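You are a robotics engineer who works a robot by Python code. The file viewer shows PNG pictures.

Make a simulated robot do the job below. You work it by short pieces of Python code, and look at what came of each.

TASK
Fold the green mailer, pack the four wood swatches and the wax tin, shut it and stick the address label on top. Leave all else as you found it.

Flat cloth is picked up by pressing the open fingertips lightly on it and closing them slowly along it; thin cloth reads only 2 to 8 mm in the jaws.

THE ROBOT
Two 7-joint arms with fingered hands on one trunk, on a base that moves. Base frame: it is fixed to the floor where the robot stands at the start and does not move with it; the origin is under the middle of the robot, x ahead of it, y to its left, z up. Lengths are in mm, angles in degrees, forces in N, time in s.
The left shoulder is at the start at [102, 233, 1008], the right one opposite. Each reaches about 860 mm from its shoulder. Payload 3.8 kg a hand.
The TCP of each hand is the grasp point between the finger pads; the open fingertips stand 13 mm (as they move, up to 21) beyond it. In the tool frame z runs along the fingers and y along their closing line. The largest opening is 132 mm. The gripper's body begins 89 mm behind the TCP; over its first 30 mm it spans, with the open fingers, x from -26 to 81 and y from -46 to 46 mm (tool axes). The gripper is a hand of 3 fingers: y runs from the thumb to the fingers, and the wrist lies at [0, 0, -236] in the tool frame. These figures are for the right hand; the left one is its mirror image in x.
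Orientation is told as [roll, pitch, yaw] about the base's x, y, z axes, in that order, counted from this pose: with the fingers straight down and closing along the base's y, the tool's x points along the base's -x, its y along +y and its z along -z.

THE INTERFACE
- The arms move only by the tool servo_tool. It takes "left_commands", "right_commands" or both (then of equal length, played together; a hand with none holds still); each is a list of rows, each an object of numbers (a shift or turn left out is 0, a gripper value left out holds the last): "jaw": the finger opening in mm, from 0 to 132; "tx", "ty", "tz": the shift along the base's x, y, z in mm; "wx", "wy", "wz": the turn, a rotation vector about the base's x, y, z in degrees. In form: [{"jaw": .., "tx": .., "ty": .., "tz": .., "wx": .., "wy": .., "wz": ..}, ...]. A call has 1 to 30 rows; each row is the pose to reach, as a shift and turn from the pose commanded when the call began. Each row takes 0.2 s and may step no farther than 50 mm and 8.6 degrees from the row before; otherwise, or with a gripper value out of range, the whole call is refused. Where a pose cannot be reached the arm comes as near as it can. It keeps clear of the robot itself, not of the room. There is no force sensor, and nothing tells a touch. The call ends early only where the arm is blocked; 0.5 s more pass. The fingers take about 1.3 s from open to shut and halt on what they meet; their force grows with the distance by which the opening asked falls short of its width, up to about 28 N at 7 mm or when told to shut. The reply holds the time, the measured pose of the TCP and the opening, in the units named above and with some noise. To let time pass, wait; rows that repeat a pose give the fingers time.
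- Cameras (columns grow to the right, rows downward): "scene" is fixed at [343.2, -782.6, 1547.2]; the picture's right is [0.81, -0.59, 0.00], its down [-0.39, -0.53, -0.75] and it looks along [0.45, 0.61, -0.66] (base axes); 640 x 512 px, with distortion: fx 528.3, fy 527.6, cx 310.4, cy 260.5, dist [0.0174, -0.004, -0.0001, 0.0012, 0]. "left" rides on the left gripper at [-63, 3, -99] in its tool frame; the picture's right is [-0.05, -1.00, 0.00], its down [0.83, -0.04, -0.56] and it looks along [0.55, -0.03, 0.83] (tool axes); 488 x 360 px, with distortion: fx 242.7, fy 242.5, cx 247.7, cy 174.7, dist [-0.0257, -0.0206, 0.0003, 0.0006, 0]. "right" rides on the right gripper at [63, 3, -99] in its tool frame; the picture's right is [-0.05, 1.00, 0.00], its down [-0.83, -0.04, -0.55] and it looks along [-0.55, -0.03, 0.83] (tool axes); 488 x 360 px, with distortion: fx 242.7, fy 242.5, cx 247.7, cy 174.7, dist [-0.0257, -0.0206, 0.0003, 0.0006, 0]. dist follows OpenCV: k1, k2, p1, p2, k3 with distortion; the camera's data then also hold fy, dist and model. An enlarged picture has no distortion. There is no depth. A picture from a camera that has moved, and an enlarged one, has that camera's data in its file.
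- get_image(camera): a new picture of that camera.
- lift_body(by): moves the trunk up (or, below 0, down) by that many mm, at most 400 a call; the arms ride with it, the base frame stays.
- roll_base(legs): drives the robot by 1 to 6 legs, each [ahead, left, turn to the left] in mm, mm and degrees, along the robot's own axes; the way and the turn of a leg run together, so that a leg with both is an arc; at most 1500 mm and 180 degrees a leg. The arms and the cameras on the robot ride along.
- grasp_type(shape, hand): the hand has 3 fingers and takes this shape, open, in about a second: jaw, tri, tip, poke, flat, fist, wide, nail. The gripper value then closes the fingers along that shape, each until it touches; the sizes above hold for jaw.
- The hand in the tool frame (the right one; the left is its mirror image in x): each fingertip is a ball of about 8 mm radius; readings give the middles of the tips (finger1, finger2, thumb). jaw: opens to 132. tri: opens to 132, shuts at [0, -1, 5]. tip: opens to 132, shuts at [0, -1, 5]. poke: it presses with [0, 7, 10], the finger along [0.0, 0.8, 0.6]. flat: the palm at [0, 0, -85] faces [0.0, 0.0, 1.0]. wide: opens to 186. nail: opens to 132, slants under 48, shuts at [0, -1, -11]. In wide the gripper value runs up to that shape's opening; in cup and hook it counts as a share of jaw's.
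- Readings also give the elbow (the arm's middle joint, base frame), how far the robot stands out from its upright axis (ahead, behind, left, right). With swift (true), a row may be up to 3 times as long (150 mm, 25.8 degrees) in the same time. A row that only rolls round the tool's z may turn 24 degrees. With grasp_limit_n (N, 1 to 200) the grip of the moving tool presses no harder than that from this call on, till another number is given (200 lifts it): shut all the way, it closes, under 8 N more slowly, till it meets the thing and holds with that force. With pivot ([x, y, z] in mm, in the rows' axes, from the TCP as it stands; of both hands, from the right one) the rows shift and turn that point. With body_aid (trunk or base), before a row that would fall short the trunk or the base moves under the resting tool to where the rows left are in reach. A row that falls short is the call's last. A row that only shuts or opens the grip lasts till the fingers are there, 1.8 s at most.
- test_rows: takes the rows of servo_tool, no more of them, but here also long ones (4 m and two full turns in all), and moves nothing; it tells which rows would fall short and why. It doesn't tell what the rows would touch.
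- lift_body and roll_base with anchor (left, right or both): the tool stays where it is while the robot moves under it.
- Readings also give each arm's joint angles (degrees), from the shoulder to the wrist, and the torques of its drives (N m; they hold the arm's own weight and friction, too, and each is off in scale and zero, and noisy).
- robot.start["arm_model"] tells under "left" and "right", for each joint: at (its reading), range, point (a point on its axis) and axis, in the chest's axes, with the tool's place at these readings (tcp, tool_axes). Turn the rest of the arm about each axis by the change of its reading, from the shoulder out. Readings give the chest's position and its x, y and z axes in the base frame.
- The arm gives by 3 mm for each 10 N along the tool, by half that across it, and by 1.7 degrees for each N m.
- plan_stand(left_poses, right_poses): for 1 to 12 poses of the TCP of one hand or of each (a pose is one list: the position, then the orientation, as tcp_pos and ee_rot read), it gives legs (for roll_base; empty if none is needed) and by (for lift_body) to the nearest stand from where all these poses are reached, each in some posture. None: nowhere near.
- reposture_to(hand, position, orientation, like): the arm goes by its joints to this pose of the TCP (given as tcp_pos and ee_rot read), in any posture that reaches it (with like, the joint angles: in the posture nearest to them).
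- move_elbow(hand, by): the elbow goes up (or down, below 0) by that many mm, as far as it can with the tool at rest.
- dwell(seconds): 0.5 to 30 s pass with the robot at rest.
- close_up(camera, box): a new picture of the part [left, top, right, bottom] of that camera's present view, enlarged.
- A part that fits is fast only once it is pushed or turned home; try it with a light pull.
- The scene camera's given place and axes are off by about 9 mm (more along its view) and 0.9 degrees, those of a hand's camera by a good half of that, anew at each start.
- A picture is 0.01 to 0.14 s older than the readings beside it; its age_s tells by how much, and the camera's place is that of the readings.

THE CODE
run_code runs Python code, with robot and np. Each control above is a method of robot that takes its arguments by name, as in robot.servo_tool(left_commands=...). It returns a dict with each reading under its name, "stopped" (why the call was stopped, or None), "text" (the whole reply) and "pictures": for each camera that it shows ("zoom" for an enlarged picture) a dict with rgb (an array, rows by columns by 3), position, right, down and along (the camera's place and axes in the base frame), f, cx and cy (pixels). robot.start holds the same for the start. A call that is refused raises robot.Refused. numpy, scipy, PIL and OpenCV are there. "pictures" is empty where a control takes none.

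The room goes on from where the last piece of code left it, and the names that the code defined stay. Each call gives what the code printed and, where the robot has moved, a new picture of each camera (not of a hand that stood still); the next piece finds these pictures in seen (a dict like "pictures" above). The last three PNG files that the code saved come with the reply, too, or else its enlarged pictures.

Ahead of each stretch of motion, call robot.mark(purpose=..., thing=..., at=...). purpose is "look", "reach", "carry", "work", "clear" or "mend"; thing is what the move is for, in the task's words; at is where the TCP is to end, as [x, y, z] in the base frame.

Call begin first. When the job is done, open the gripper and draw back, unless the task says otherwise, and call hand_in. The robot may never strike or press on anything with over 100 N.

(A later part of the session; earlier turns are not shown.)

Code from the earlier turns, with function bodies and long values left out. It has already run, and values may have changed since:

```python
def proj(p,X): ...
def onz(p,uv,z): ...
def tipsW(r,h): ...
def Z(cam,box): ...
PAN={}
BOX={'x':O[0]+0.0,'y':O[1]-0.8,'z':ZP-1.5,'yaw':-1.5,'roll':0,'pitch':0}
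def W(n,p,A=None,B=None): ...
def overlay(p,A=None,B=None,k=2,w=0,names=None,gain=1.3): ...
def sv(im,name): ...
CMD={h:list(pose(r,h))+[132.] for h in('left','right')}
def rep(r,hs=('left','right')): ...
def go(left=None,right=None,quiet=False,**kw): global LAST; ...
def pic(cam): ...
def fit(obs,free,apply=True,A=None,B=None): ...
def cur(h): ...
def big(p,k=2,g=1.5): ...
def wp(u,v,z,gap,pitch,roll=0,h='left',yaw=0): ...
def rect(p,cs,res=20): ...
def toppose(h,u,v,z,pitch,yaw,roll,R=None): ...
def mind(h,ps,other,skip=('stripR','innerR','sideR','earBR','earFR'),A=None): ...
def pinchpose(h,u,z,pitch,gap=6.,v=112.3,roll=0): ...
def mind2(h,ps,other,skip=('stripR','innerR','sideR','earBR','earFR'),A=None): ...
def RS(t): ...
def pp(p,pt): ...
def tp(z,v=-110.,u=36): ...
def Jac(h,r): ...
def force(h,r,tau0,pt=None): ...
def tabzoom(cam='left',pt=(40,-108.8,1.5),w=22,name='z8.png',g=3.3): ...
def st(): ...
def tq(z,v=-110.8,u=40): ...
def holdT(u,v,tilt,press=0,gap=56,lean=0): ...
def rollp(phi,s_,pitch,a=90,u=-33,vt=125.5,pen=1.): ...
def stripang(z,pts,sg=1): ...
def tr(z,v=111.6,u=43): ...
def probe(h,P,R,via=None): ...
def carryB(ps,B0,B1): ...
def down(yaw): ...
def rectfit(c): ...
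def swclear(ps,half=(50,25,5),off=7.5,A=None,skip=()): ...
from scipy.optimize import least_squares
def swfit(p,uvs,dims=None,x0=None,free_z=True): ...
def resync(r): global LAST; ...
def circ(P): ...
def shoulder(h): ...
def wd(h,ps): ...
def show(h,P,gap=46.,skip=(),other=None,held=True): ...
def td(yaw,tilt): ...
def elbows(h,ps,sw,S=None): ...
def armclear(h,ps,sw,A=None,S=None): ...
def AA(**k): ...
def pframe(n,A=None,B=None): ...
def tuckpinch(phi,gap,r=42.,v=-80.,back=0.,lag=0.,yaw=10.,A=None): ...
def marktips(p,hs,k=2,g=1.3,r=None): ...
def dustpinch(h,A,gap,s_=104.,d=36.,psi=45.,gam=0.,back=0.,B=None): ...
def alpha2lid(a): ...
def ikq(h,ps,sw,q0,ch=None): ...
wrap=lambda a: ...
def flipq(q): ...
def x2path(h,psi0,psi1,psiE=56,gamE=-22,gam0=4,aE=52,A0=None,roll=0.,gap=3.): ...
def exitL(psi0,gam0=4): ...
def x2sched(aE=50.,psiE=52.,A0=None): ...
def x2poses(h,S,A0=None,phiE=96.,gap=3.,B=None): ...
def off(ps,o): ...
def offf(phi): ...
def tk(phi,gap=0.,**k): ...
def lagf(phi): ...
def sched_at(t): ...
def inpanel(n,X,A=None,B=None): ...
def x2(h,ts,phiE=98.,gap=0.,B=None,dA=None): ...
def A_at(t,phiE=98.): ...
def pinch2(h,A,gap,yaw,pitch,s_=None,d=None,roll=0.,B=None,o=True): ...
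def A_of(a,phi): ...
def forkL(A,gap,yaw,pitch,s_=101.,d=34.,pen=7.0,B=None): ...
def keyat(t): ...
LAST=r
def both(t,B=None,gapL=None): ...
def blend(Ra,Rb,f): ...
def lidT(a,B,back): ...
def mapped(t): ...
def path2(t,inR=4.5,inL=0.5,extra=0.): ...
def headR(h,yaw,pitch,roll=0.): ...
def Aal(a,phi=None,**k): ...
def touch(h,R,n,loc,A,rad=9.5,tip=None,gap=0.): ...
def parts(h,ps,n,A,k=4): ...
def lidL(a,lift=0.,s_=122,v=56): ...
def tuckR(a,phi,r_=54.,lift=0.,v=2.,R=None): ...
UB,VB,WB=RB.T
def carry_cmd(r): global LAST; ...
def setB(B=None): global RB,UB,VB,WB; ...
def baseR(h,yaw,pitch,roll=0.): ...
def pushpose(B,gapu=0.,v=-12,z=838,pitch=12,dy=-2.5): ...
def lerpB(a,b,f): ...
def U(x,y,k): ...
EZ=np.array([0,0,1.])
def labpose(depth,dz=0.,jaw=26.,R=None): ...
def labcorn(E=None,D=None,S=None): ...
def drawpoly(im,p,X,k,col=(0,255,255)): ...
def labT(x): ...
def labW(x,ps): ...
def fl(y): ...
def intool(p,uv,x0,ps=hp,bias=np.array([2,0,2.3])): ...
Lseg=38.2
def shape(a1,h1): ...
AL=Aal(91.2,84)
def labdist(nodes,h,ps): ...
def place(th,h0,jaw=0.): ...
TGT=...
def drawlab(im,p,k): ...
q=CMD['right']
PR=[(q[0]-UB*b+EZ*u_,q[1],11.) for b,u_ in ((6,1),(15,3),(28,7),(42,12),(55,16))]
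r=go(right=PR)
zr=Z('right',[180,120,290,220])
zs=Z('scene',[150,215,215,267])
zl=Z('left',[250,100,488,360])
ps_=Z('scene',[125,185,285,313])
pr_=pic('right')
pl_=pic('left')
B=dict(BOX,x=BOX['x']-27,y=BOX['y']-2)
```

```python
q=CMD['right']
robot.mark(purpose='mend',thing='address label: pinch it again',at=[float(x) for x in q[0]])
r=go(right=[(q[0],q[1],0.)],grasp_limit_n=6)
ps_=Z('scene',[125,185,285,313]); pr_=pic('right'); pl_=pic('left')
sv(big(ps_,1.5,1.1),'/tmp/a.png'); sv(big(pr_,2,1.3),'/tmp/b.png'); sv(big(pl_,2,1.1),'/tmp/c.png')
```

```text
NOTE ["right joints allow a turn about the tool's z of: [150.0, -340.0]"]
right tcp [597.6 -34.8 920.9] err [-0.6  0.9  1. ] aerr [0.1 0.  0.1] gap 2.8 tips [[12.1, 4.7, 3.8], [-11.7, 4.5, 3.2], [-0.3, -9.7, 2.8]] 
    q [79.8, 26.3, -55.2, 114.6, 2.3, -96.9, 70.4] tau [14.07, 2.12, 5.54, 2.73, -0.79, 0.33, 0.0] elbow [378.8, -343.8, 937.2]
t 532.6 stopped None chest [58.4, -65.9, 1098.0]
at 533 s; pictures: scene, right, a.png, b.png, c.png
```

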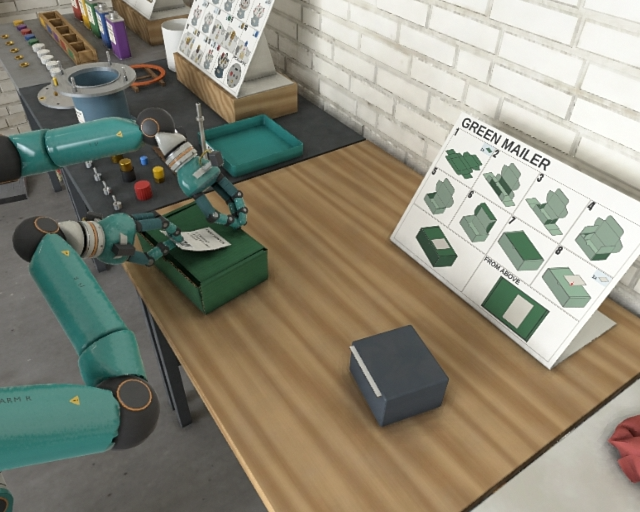

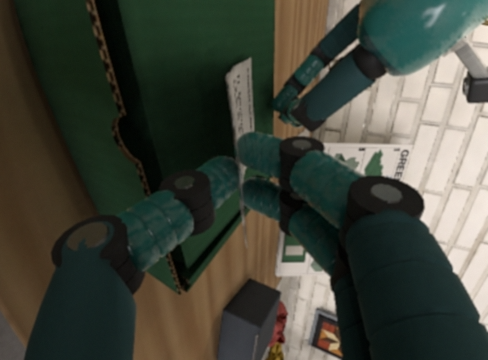

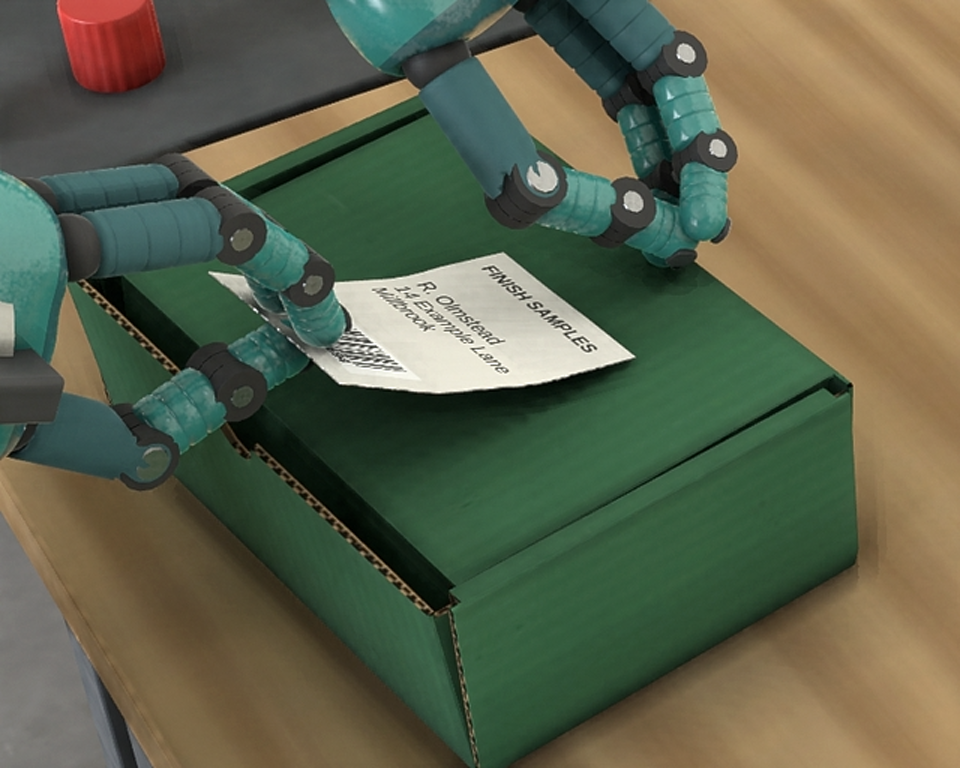

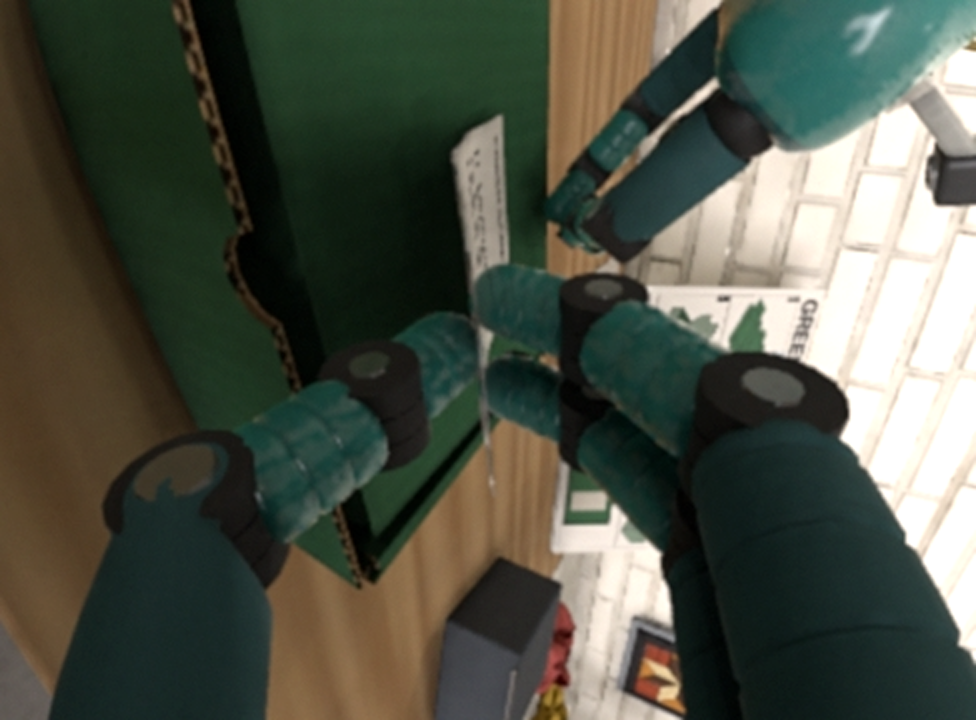

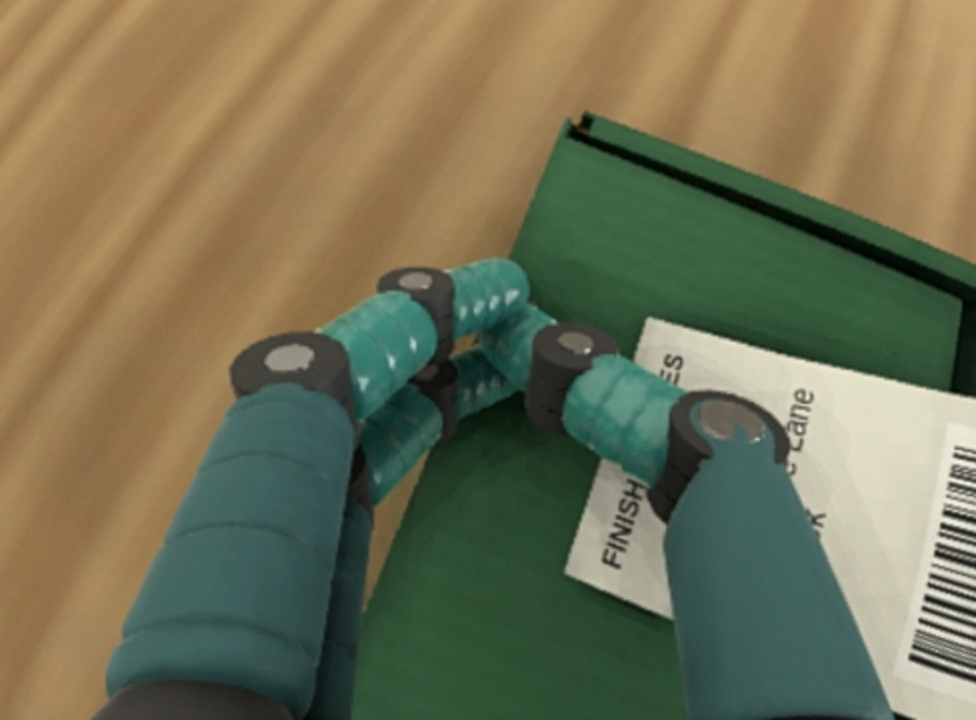

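```python
obs=[('front',(-148,-112,0),ps_,U(434,613,1.5)),('front',(-148,112,0),ps_,U(77,281,1.5)),
     ('back',(148,-112,0),ps_,U(850,385,1.5)),('base',(74,-116,0),ps_,U(854,563,1.5)),
     ('lid',(293.5,-104.5,-1.5),ps_,U(456,587,1.5)),
     ('back',(148,-112,0),pl_,U(568,121,2)),('lid',(293.5,-104.5,-1.5),pl_,U(961,299,2)),('lid',((148,-60,-1.5),(148,90,-1.5)),pl_,U(400,522,2))]
a,b=fit(obs,['x','y','yaw','lid'],apply=False); BOX.update(b); setB()
hp=cur('right')
ob=[(0,-1,ps_,U(339,384,1.5)),(0,1,ps_,U(208,273,1.5)),(1,-1,ps_,U(433,393,1.5)),(3,-1,ps_,U(635,357,1.5)),(3,1,ps_,U(503,252,1.5)),
    (3,-1,pl_,U(648,318,2)),(3,1,pl_,U(565,574,2)),(3,1,pr_,U(501,115,2)),(0,-1,pr_,U(494,490,2))]
def fl(y):
    x=y[:8]; P,S_=labW(x,hp); rr=[]
    for i,sg,p,uv in ob:
        X=P[i]+sg*S_+(y[8:11] if p is ps_ else 0); d=(X-p['position'])@p['along']; rr.extend((proj(p,X)[0]-uv)*d/p['f'])
    return np.r_[rr,0.3*(y[8:11]-[1,-1,2]),0.5*(x[1]+1)]
res=least_squares(fl,[0,-1,-3,0,0,3,-10,-10,0,0,0]); print(np.round(res.x,1),np.round(np.hypot(*res.fun[:18].reshape(-1,2).T),1))
P,S_=labW(res.x[:8],hp); print(inpanel('lid',P,AL),np.degrees(np.arctan2(-S_@UB,S_@VB)))
print('far corners on lid',[inpanel('lid',onz(p_,uv,876.5),AL) for p_,uv in ((pl_,U(648,318,2)),(pl_,U(565,574,2)),(ps_,U(635,357,1.5)),(ps_,U(503,252,1.5)))])
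```

```text
{'x': 661.1, 'y': -12.2, 'yaw': 5.0, 'lid': 94.5} res mm [1.5 6.6 0.9 0.5 1.  1.3 0.8 0.4]
[ -0.4  -2.6  -5.9  -1.4  -1.    6.4 -15.6   0.    0.8  -1.1   1.4] [0.4 0.7 1.2 0.3 0.5 0.2 0.9 0.8 0.4]
[[297.4 -17.5 -50.3]
 [266.3 -17.7 -28. ]
 [230.4 -17.7 -15. ]
 [194.5 -17.6  -1.9]] 0.6125439608580566
far corners on lid [array([[193.8, -55.5,  -3.2]]), array([[194.1,  20.9,  -3.2]]), array([[192.7, -55.9,  -3.2]]), array([[194. ,  18.8,  -3.2]])]
at 533 s; pictures: none, as the robot has not moved
```

```python
XL=res.x[:8].copy(); XL[5]=7.
FAR=W('lid',np.array([148+16.5,-19.7,-1.5]),AL).reshape(3)
TGT=np.array([W('lid',np.array([148+s_,v,-1.5]),AL).reshape(3) for s_,v in ((131,-57.7),(131,18.3),(16.5,18.3),(16.5,-57.7))])
def place(th,h0,jaw=0.,du=0.):
    R=baseR('right',BOX['yaw']-XL[3]-0.2,th,-90); a1=th+XL[5]; h1=h0-Lseg*np.sin(np.radians(a1)); (a2,a3),(h2,h3)=shape(a1,h1)
    reach=Lseg*np.cos(np.radians([a1,a2,a3])).sum(); near=FAR-UB*(reach-du)+EZ*(h0+1.)
    nodes=[near]
    for a in (a1,a2,a3): nodes.append(nodes[-1]+Lseg*(UB*np.cos(np.radians(a))-EZ*np.sin(np.radians(a))))
    return (near-R@np.array([XL[0],-2.,XL[2]])-VB*1.0,R,jaw),np.array(nodes),[round(float(x),1) for x in (a1,a2,a3,h1,h2,h3)]
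R_old=CMD['left'][1]; RLT=headR('left',72,56); Rnew=RLT
steps=[(22,62,0,-30),(16,70,0,-24),(12,70,0,-11),(12,64,0,0),(15,55),(19,47),(24,41),(29,37)]
out=[place(*s_) for s_ in steps]; PR=[o[0] for o in out]
ls=[(22,10,-18,.15),(48,16,-14,.4),(60,24,-10,.65),(60,32,-10,.85),(52,38,-12,1),(40,41,-15,1),(28,43,-18,1),(17,43,-19,1)]
PL=[]
for l,s_,v,f in ls:
    RLT=blend(R_old,Rnew,f); PL.append(lidL(91.2,l,s_=s_,v=v))
RLT=Rnew
print(np.round(CMD['right'][0],1),np.round(CMD['left'][0],1))
ok=True
for o,ql in zip(out,PL):
    m=mind2('right',(o[0][0],o[0][1],1.),ql,skip=[n for n in PAN if n not in('front','lid')],A=AL); ld=labdist(o[1],'left',ql)
    print(np.round(o[0][0],1),o[2],m[:2],ld,round(wd('left',ql))); ok&=(m[0][0]>8 and ld[1]>7)
pin=lidL(91.2,0,s_=43,v=-19); print(mind2('right',(PR[-1][0],PR[-1][1],12.),pin,skip=[n for n in PAN if n not in('front','lid')],A=AL),ok)
```

```text
[598.2 -35.7 919.9] [734.8 -34.1 895.7]
[605.3 -37.3 938.1] [29.0, 35.0, 34.4, 43.5, 21.6, -0.0] [(45.1, 'front/th.7'), (46.9, 'lid/thtip')] ('f2tip', 37.4) 563
[612.8 -36.7 946.7] [23.0, 37.0, 40.4, 55.1, 32.1, 7.3] [(44.9, 'front/th.7'), (52.4, 'lid/th.7')] ('f2tip', 43.4) 562
[622.1 -35.9 947.2] [19.0, 33.6, 37.2, 57.6, 36.4, 13.3] [(40.0, 'front/th.7'), (45.0, 'lid/th.7')] ('f2tip', 35.9) 560
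[633.  -34.9 941.2] [19.0, 33.6, 37.2, 51.6, 30.4, 7.3] [(33.6, 'front/th.7'), (35.3, 'O:th.7/f1tip')] ('f2tip', 29.9) 557
[631.4 -35.1 931.8] [22.0, 31.7, 32.7, 40.7, 20.6, 0.0] [(26.6, 'front/th.7'), (30.1, 'lid/th.7')] ('f2tip', 29.6) 555
[627.  -35.4 923.4] [26.0, 25.5, 21.2, 30.3, 13.8, 0.0] [(21.9, 'front/th.7'), (27.8, 'lid/th.7')] ('f2tip', 26.8) 552
[625.6 -35.6 916.9] [31.0, 21.0, 11.6, 21.3, 7.7, 0.0] [(20.1, 'front/th.7'), (25.2, 'lid/thtip')] ('f2tip', 21.6) 551
[626.  -35.5 912.3] [36.0, 17.9, 4.3, 14.5, 2.8, 0.0] [(20.1, 'front/th.7'), (20.6, 'lid/thtip')] ('f2tip', 15.2) 551
[(10.8, 'O:th.8/f1tip'), (15.9, 'lid/thtip'), (16.1, 'front/th.7')] True
at 533 s; pictures: none, as the robot has not moved
```

```python
robot.mark(purpose='mend',thing='address label: lay it on its spot again',at=[float(x) for x in PR[-1][0]])
r=go(left=PL,right=PR)
ps_=Z('scene',[140,180,280,292]); pr_=pic('right'); pl_=pic('left')
sv(drawpoly(big(ps_,1.5,1.1),ps_,TGT,1.5),'/tmp/a.png'); sv(drawpoly(big(pr_,2,1.3),pr_,TGT,2),'/tmp/b.png'); sv(drawpoly(big(pl_,2,1.1),pl_,TGT,2),'/tmp/c.png')
```

```text
NOTE ["left joints allow a turn about the tool's z of: [50.0, -290.0]", "right joints allow a turn about the tool's z of: [150.0, -330.0]"]
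left tcp [698.4 -36.7 910. ] err [-0.1  0.9 -1.1] aerr [-0.1 -0.1  0.3] gap 0.1 tips [[-12.2, 3.9, 4.4], [11.6, 2.8, 4.9], [-0.9, -2.7, 2.9]] 
    q [94.4, 39.8, -46.4, 67.3, -95.5, 72.8, -115.3] tau [18.6, 4.39, 5.86, 1.8, 0.12, -0.72, 0.01] elbow [410.1, 258.9, 1044.4]
right tcp [625.3 -33.4 912.5] err [-0.7  2.1  0.2] aerr [ 0.3  0.2 -0. ] gap 1.7 tips [[11.4, 3.6, 4.2], [-12.1, 4.2, 4.5], [-0.3, -9.7, 2.8]] 
    q [81.0, 26.8, -54.7, 109.0, 4.8, -92.2, 70.2] tau [14.6, 1.95, 5.92, 2.56, -0.7, 0.27, -0.05] elbow [385.7, -342.0, 944.8]
t 534.9 stopped None chest [58.7, -65.9, 1098.5]
at 535 s; pictures: scene, right, left, a.png, b.png, c.png
```

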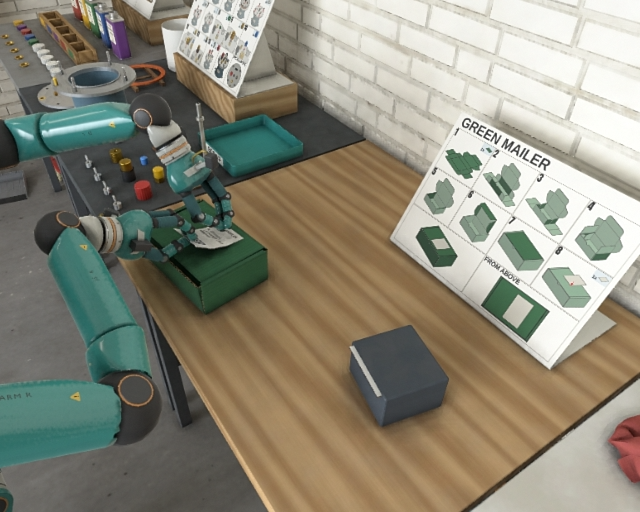

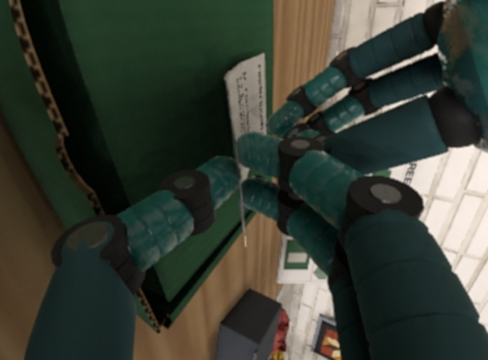

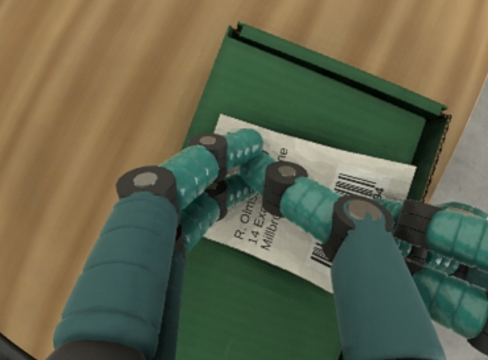

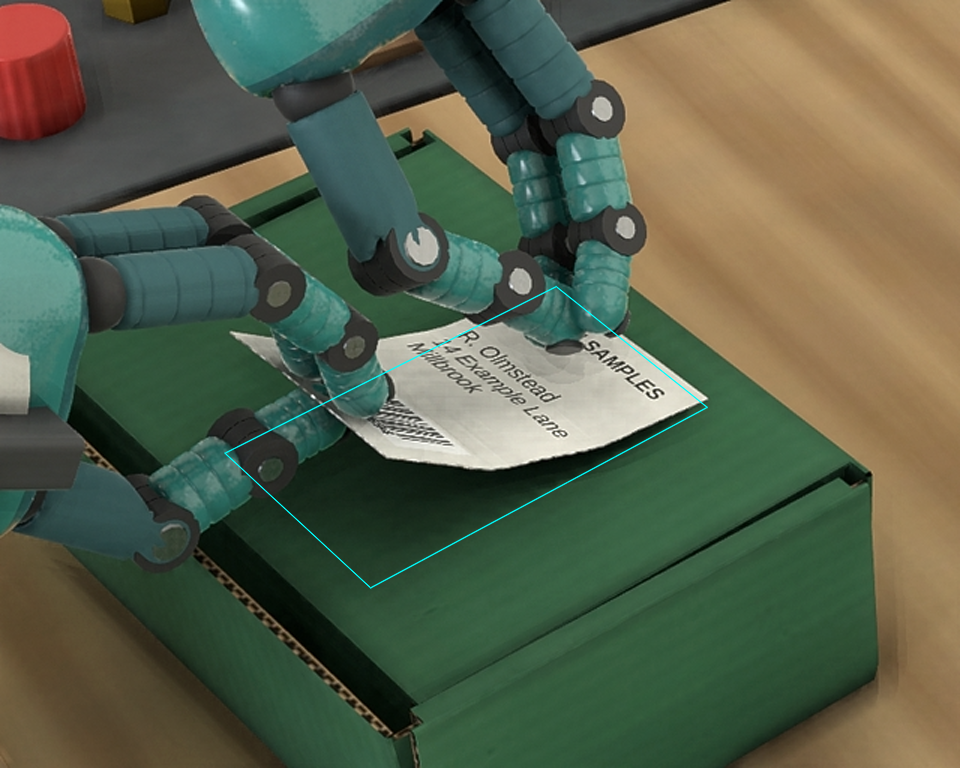

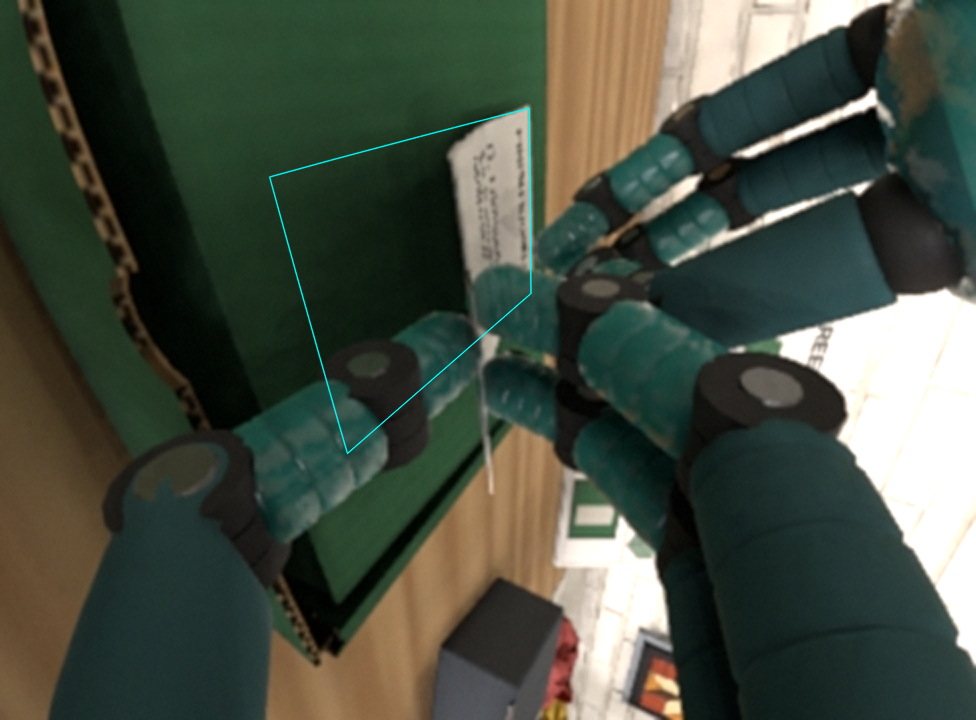

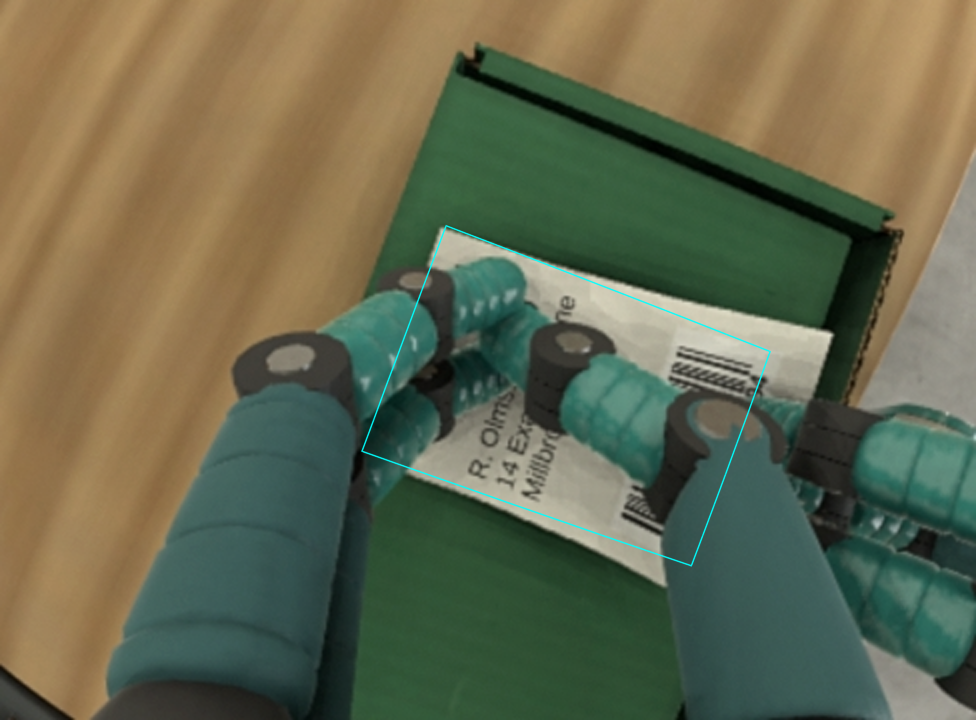

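```python
tauL1=np.array(LAST['left_joint torques'])
PL=[lidL(91.2,l,s_=41,v=-19.) for l in (8,2,-2,-5,-7.5)]
robot.mark(purpose='work',thing='address label: press its far end on',at=[float(x) for x in PL[-1][0]])
r=go(left=PL); print(force('left',r,tauL1), inpanel('lid',tipsW(r,'left'),AL))
ps_=Z('scene',[140,180,280,292]); pr_=pic('right')
sv(drawpoly(big(ps_,1.5,1.1),ps_,TGT,1.5),'/tmp/a.png'); sv(big(pr_,2,1.3),'/tmp/b.png')
```

```text
NOTE ["left joints allow a turn about the tool's z of: [50.0, -290.0]"]
left tcp [700.7 -37.5 893.9] err [-0.3 -0.2  7.3] aerr [-0.5 -0.7  0.2] gap 0.1 tips [[-12.0, 1.5, 3.5], [12.3, 1.1, 3.1], [-0.9, -2.7, 2.9]] 
    q [93.0, 39.2, -46.7, 66.2, -95.9, 70.8, -116.9] tau [8.78, 1.9, -0.76, 0.73, -0.45, 1.67, 0.16] elbow [407.1, 256.5, 1032.7]
t 536.7 stopped None chest [55.9, -66.3, 1098.2]
(array([ 3.8, -0.3, 15.1]), array([ 0.1,  0.1, -0.2,  0.3, -0.3, -0.1,  0.2]), array([ 0.6,  0.1,  0.4,  0.1,  0.1, -0.1,  0. ])) [[183.9 -39.4 -24.3]
 [190.8 -20.3 -11. ]
 [191.  -31.7 -18.6]]
at 537 s; pictures: scene, left, a.png, b.png
```

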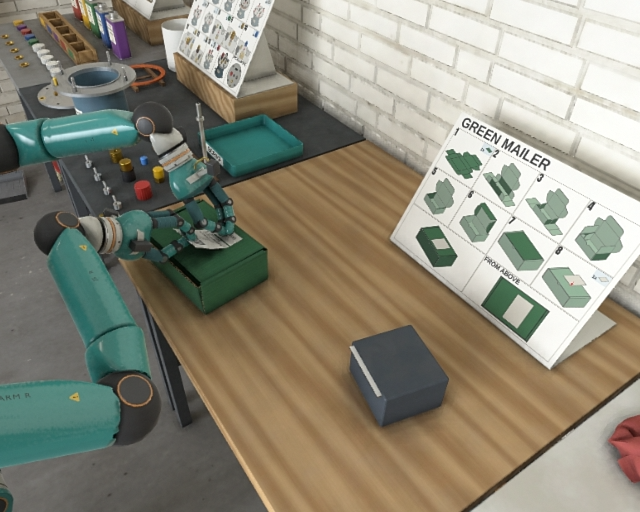

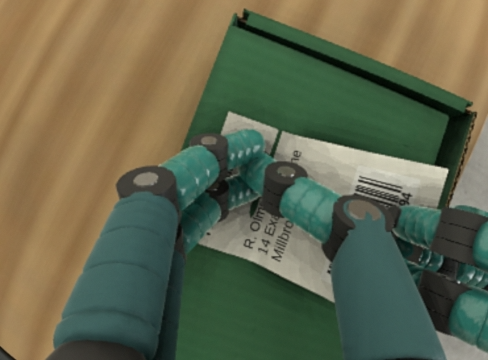

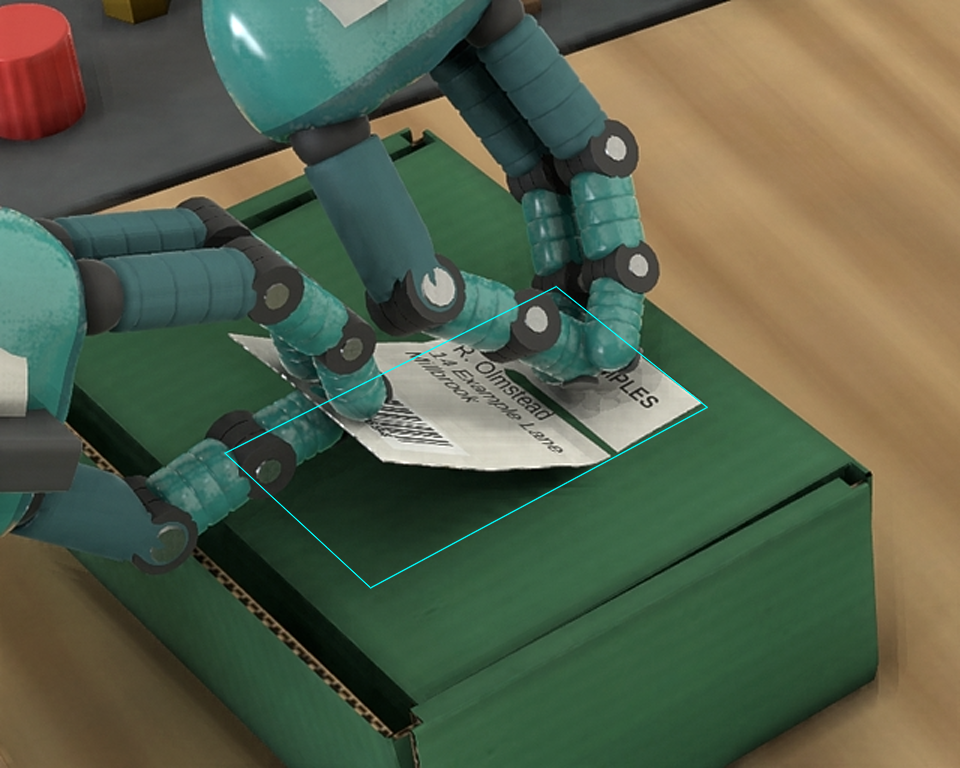

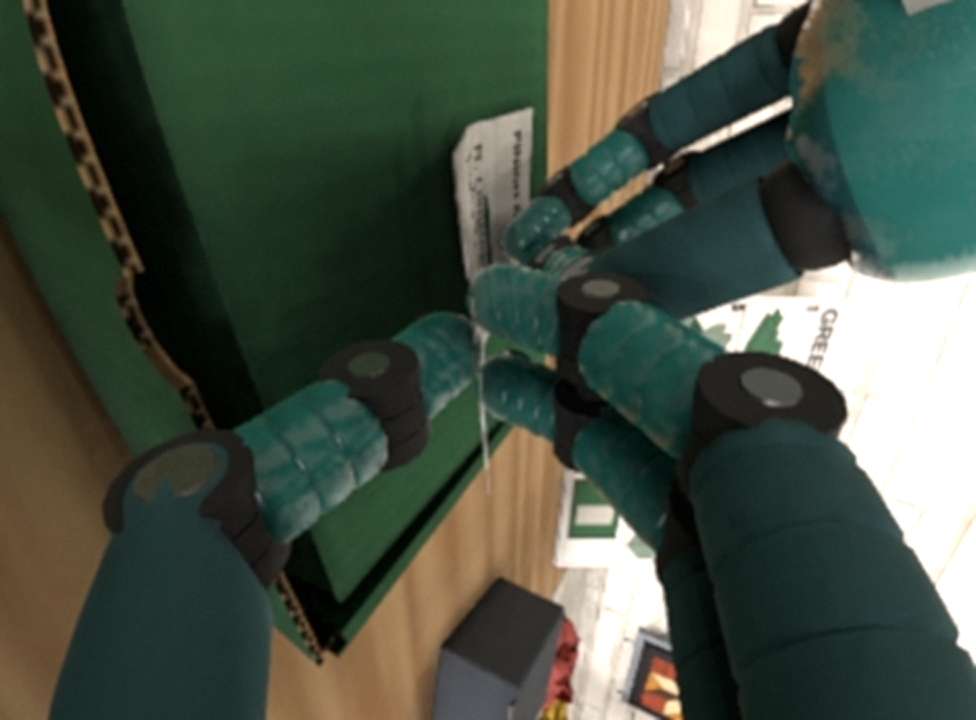

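```python
q=CMD['right']
robot.mark(purpose='clear',thing='address label',at=[float(x) for x in q[0]-UB*7])
r=go(right=[(q[0],q[1],14.)]); tauR2=np.array(r['right_joint torques'])
z0=Z('right',[180,110,300,230])
assert r['right_finger_gap']>9
r=go(right=[(q[0]-UB*b,q[1],14.) for b in (3,7)]); print(force('right',r,tauR2)); rep(r,['left'])
zr=Z('right',[180,110,300,230]); ps_=Z('scene',[140,180,280,292])
sv(drawpoly(big(ps_,1.5,1.1),ps_,TGT,1.5),'/tmp/a.png'); sv(big(z0,2,1.3),'/tmp/b.png'); sv(big(zr,2,1.3),'/tmp/c.png')
```

```text
NOTE ["right joints allow a turn about the tool's z of: [150.0, -330.0]"]
right tcp [625.9 -33.9 911.8] err [-0.1  1.6 -0.5] aerr [ 0.3  0.1 -0. ] gap 17.1 tips [[11.6, 14.1, 5.1], [-11.6, 13.9, 4.7], [-0.3, -19.9, 3.8]] 
    q [80.9, 26.8, -54.7, 108.6, 4.8, -91.7, 70.2] tau [14.48, 3.05, 5.88, 2.52, -0.85, 0.12, -0.01] elbow [385.7, -342.0, 944.8]
t 539.0 stopped None chest [55.9, -66.2, 1098.1]
NOTE ["right joints allow a turn about the tool's z of: [150.0, -330.0]"]
right tcp [620.4 -36.3 911.3] err [ 1.4 -0.2 -1. ] aerr [ 0.3  0.1 -0. ] gap 15.6 tips [[11.6, 14.1, 5.1], [-11.6, 13.9, 4.7], [0.2, -18.7, 5.7]] 
    q [80.4, 26.9, -54.9, 109.8, 4.2, -92.7, 70.4] tau [14.51, 2.34, 5.73, 3.53, -0.72, 0.03, 0.01] elbow [383.1, -346.6, 942.9]
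t 539.9 stopped None chest [56.2, -66.2, 1098.1]
(array([ 3.6,  0.2, -1.1]), array([-0. , -0. ,  0.1,  0. , -0. ,  0. ,  0. ]), array([ 0.6,  0. ,  0.3,  0.2, -0.2,  0.1, -0. ]))
left tcp [700.6 -37.7 893.7] err [-0.4 -0.4  7.1] aerr [-0.5 -0.7  0.2] gap 0.1 tips [[-11.7, 1.9, 5.7], [12.3, 1.1, 3.1], [-0.9, -2.7, 2.9]] 
    q [93.1, 39.2, -46.7, 66.3, -95.9, 70.8, -116.8] tau [9.15, 2.59, -0.4, -0.13, -0.29, 1.37, -0.09] elbow [409.0, 257.8, 1035.7]
t 539.9 stopped None chest [56.2, -66.2, 1098.1]
at 540 s; pictures: scene, right, a.png, b.png, c.png
```

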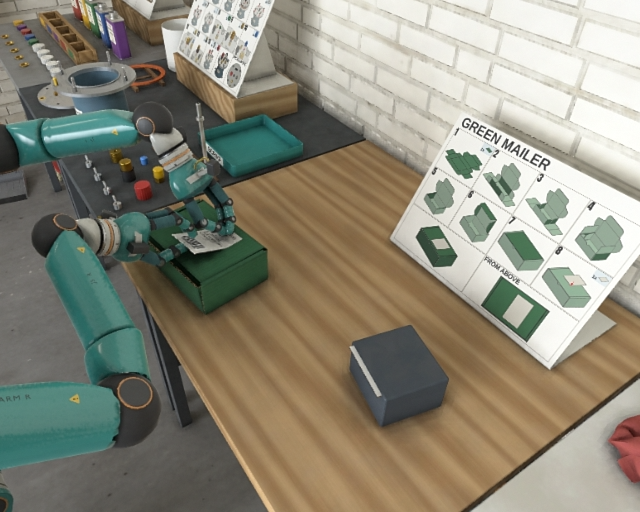

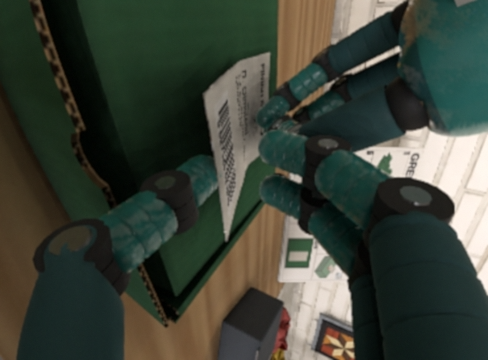

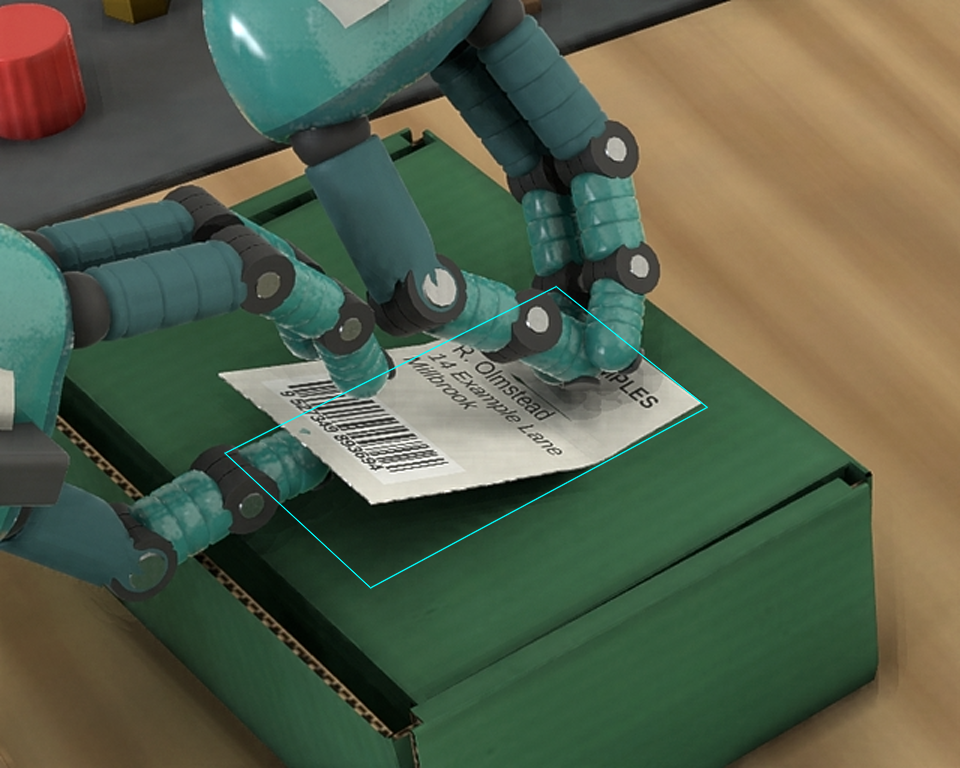

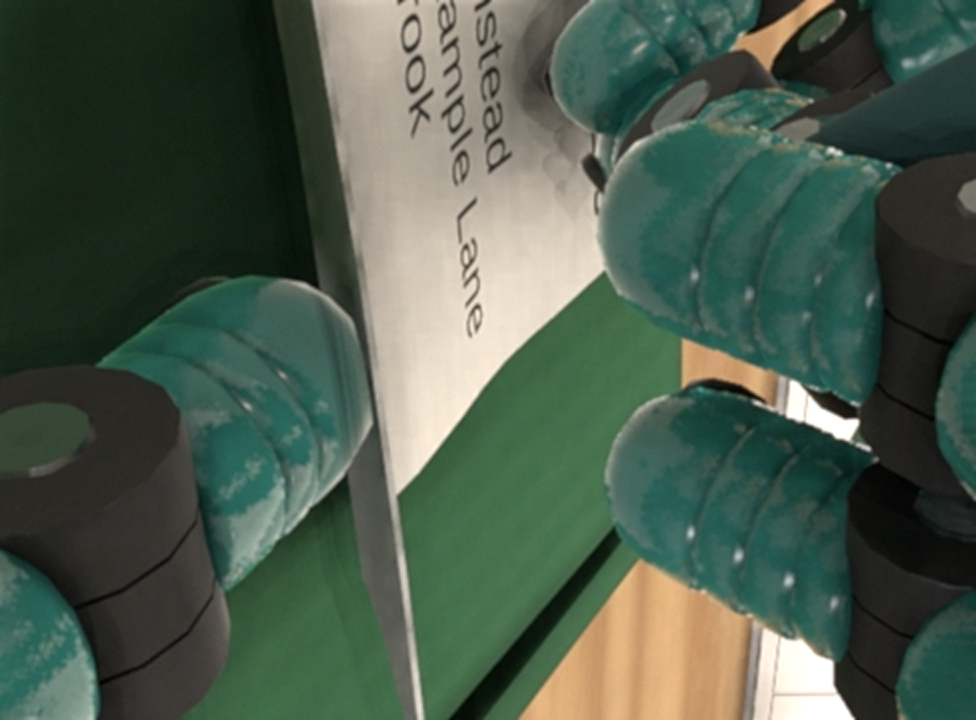

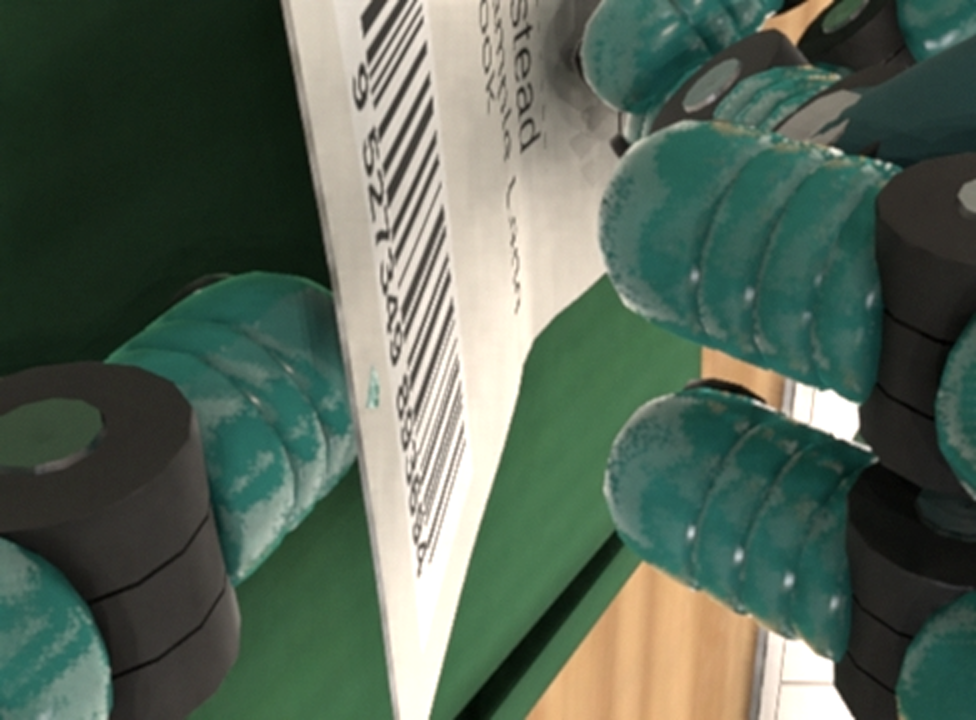

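```python
PR=[(q[0]-UB*b-EZ*d,q[1],14.) for b,d in ((11,2),(15,4))]
robot.mark(purpose='clear',thing='address label',at=[float(x) for x in PR[-1][0]])
r=go(right=PR); print(force('right',r,tauR2)); rep(r,['left']); print(force('left',r,tauL1))
zr=Z('right',[180,110,300,230]); ps_=Z('scene',[140,180,280,292])
sv(drawpoly(big(ps_,1.5,1.1),ps_,TGT,1.5),'/tmp/a.png'); sv(big(zr,2,1.3),'/tmp/c.png')
```

```text
NOTE ["right joints allow a turn about the tool's z of: [150.0, -330.0]"]
right tcp [612.2 -36.  908.8] err [1.1 0.8 0.5] aerr [ 0.3 -0.1 -0. ] gap 15.8 tips [[11.6, 14.1, 5.1], [-11.6, 13.9, 4.7], [0.2, -18.7, 5.7]] 
    q [79.7, 26.9, -55.3, 111.2, 3.4, -93.5, 70.8] tau [14.04, 2.09, 5.53, 4.1, -0.49, -0.01, -0.03] elbow [380.5, -344.7, 940.0]
t 541.0 stopped None chest [56.3, -66.1, 1098.1]
(array([ 6.1,  0.7, -1.2]), array([-0.2,  0. ,  0.2,  0.1, -0. ,  0.1, -0. ]), array([ 0.5,  0. ,  0.3,  0.2, -0.2,  0.1, -0. ]))
left tcp [701.6 -36.8 894.1] err [0.6 0.5 7.5] aerr [-0.3 -0.4  0.3] gap 0.1 tips [[-11.9, 1.9, 3.9], [12.2, 0.0, 2.2], [0.1, -2.4, 2.1]] 
    q [93.1, 39.3, -46.7, 66.4, -95.9, 71.0, -116.8] tau [9.89, 3.0, 0.52, 0.24, -0.58, 0.93, -0.05] elbow [408.1, 256.9, 1036.8]
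t 541.0 stopped None chest [56.3, -66.1, 1098.1]
(array([ 1. , -0.4, 13.5]), array([-0.2,  0.1,  0.1,  0.2, -0. , -0.2, -0.1]), array([ 0.6,  0.1,  0.4,  0.1,  0.1, -0.1,  0. ]))
at 541 s; pictures: scene, right, a.png, c.png
```

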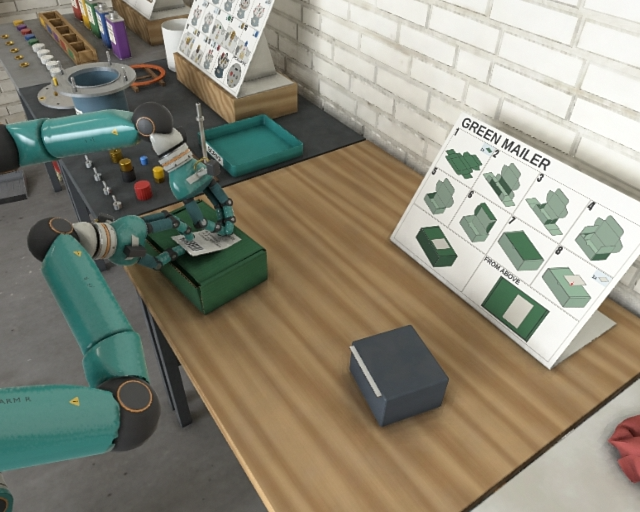

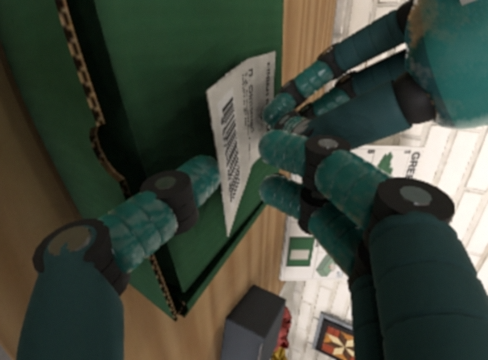

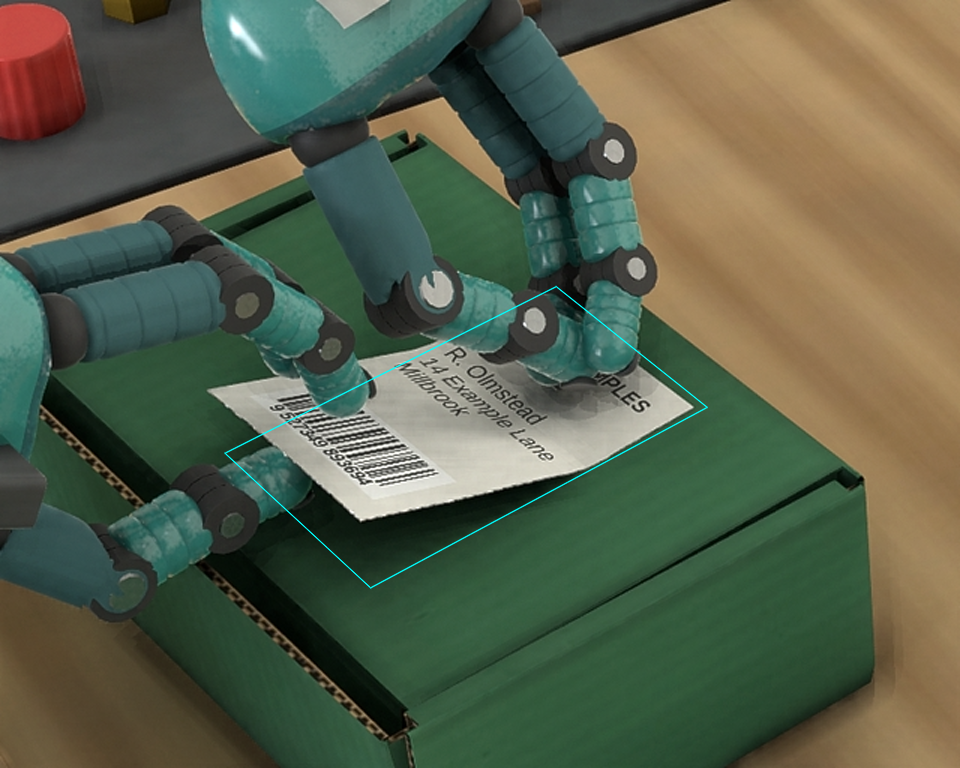

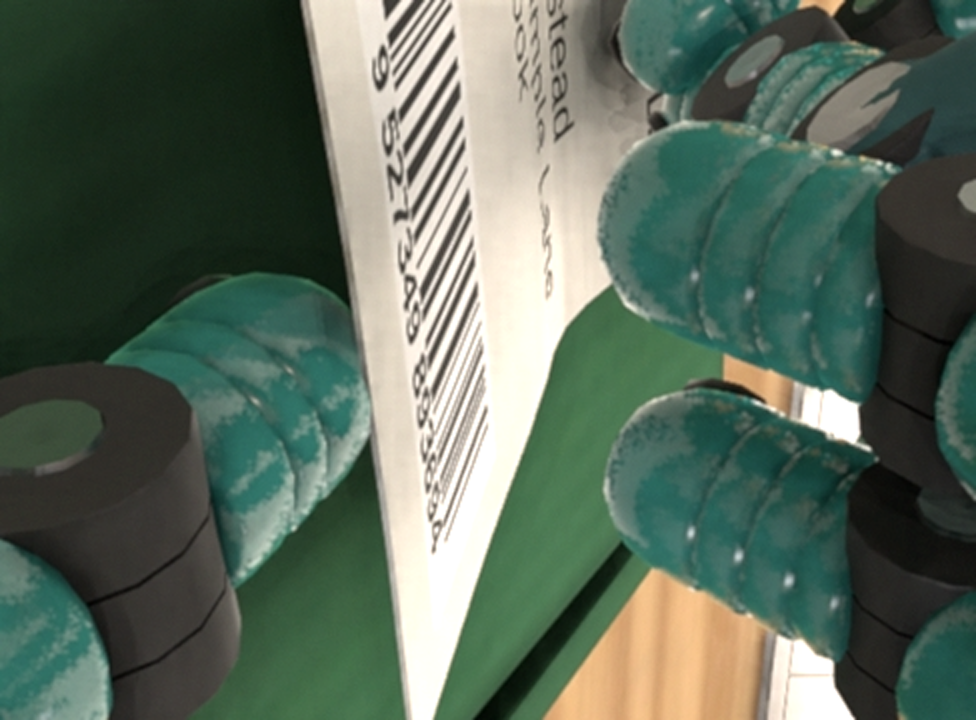

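```python
PR=[(q[0]-UB*b-EZ*d,q[1],14.) for b,d in ((19,5),(23,6))]
robot.mark(purpose='clear',thing='address label',at=[float(x) for x in PR[-1][0]])
r=go(right=PR); print(force('right',r,tauR2)); rep(r,['left']); print(force('left',r,tauL1))
zr=Z('right',[180,110,300,230]); ps_=Z('scene',[140,180,280,292])
sv(drawpoly(big(ps_,1.5,1.1),ps_,TGT,1.5),'/tmp/a.png'); sv(big(zr,2,1.3),'/tmp/c.png')
```

```text
NOTE ["right joints allow a turn about the tool's z of: [150.0, -330.0]"]
right tcp [603.5 -35.4 905.7] err [ 0.4  2.1 -0.6] aerr [ 0.3  0.1 -0. ] gap 15.8 tips [[11.6, 14.1, 5.1], [-11.9, 14.6, 4.8], [0.0, -17.1, 3.7]] 
    q [79.0, 26.8, -55.7, 112.8, 2.8, -94.9, 71.0] tau [14.7, 2.02, 5.71, 2.62, -0.71, 0.27, -0.05] elbow [378.7, -344.9, 934.4]
t 542.1 stopped None chest [55.7, -66.1, 1098.2]
(array([-0.5, -1.9,  0.3]), array([ 0. , -0.2,  0.1, -0.1, -0. , -0.3, -0. ]), array([ 0.5, -0. ,  0.3,  0.2, -0.2,  0.1, -0. ]))
left tcp [701.1 -36.7 894. ] err [0.1 0.6 7.4] aerr [-0.3 -0.4  0.3] gap 0.1 tips [[-11.9, 1.9, 3.9], [12.0, -1.2, 2.0], [-0.2, -2.1, 3.0]] 
    q [93.1, 39.2, -46.7, 66.3, -95.9, 71.0, -116.8] tau [9.84, 2.55, 0.9, 0.29, -0.49, 0.77, 0.04] elbow [408.1, 256.9, 1036.8]
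t 542.1 stopped None chest [55.7, -66.1, 1098.2]
(array([ 0.5,  0.5, 13.7]), array([-0.4,  0. ,  0.5,  0.2,  0. , -0.2,  0. ]), array([ 0.6,  0.1,  0.4,  0.1,  0.1, -0.1,  0. ]))
at 542 s; pictures: scene, right, a.png, c.png
```

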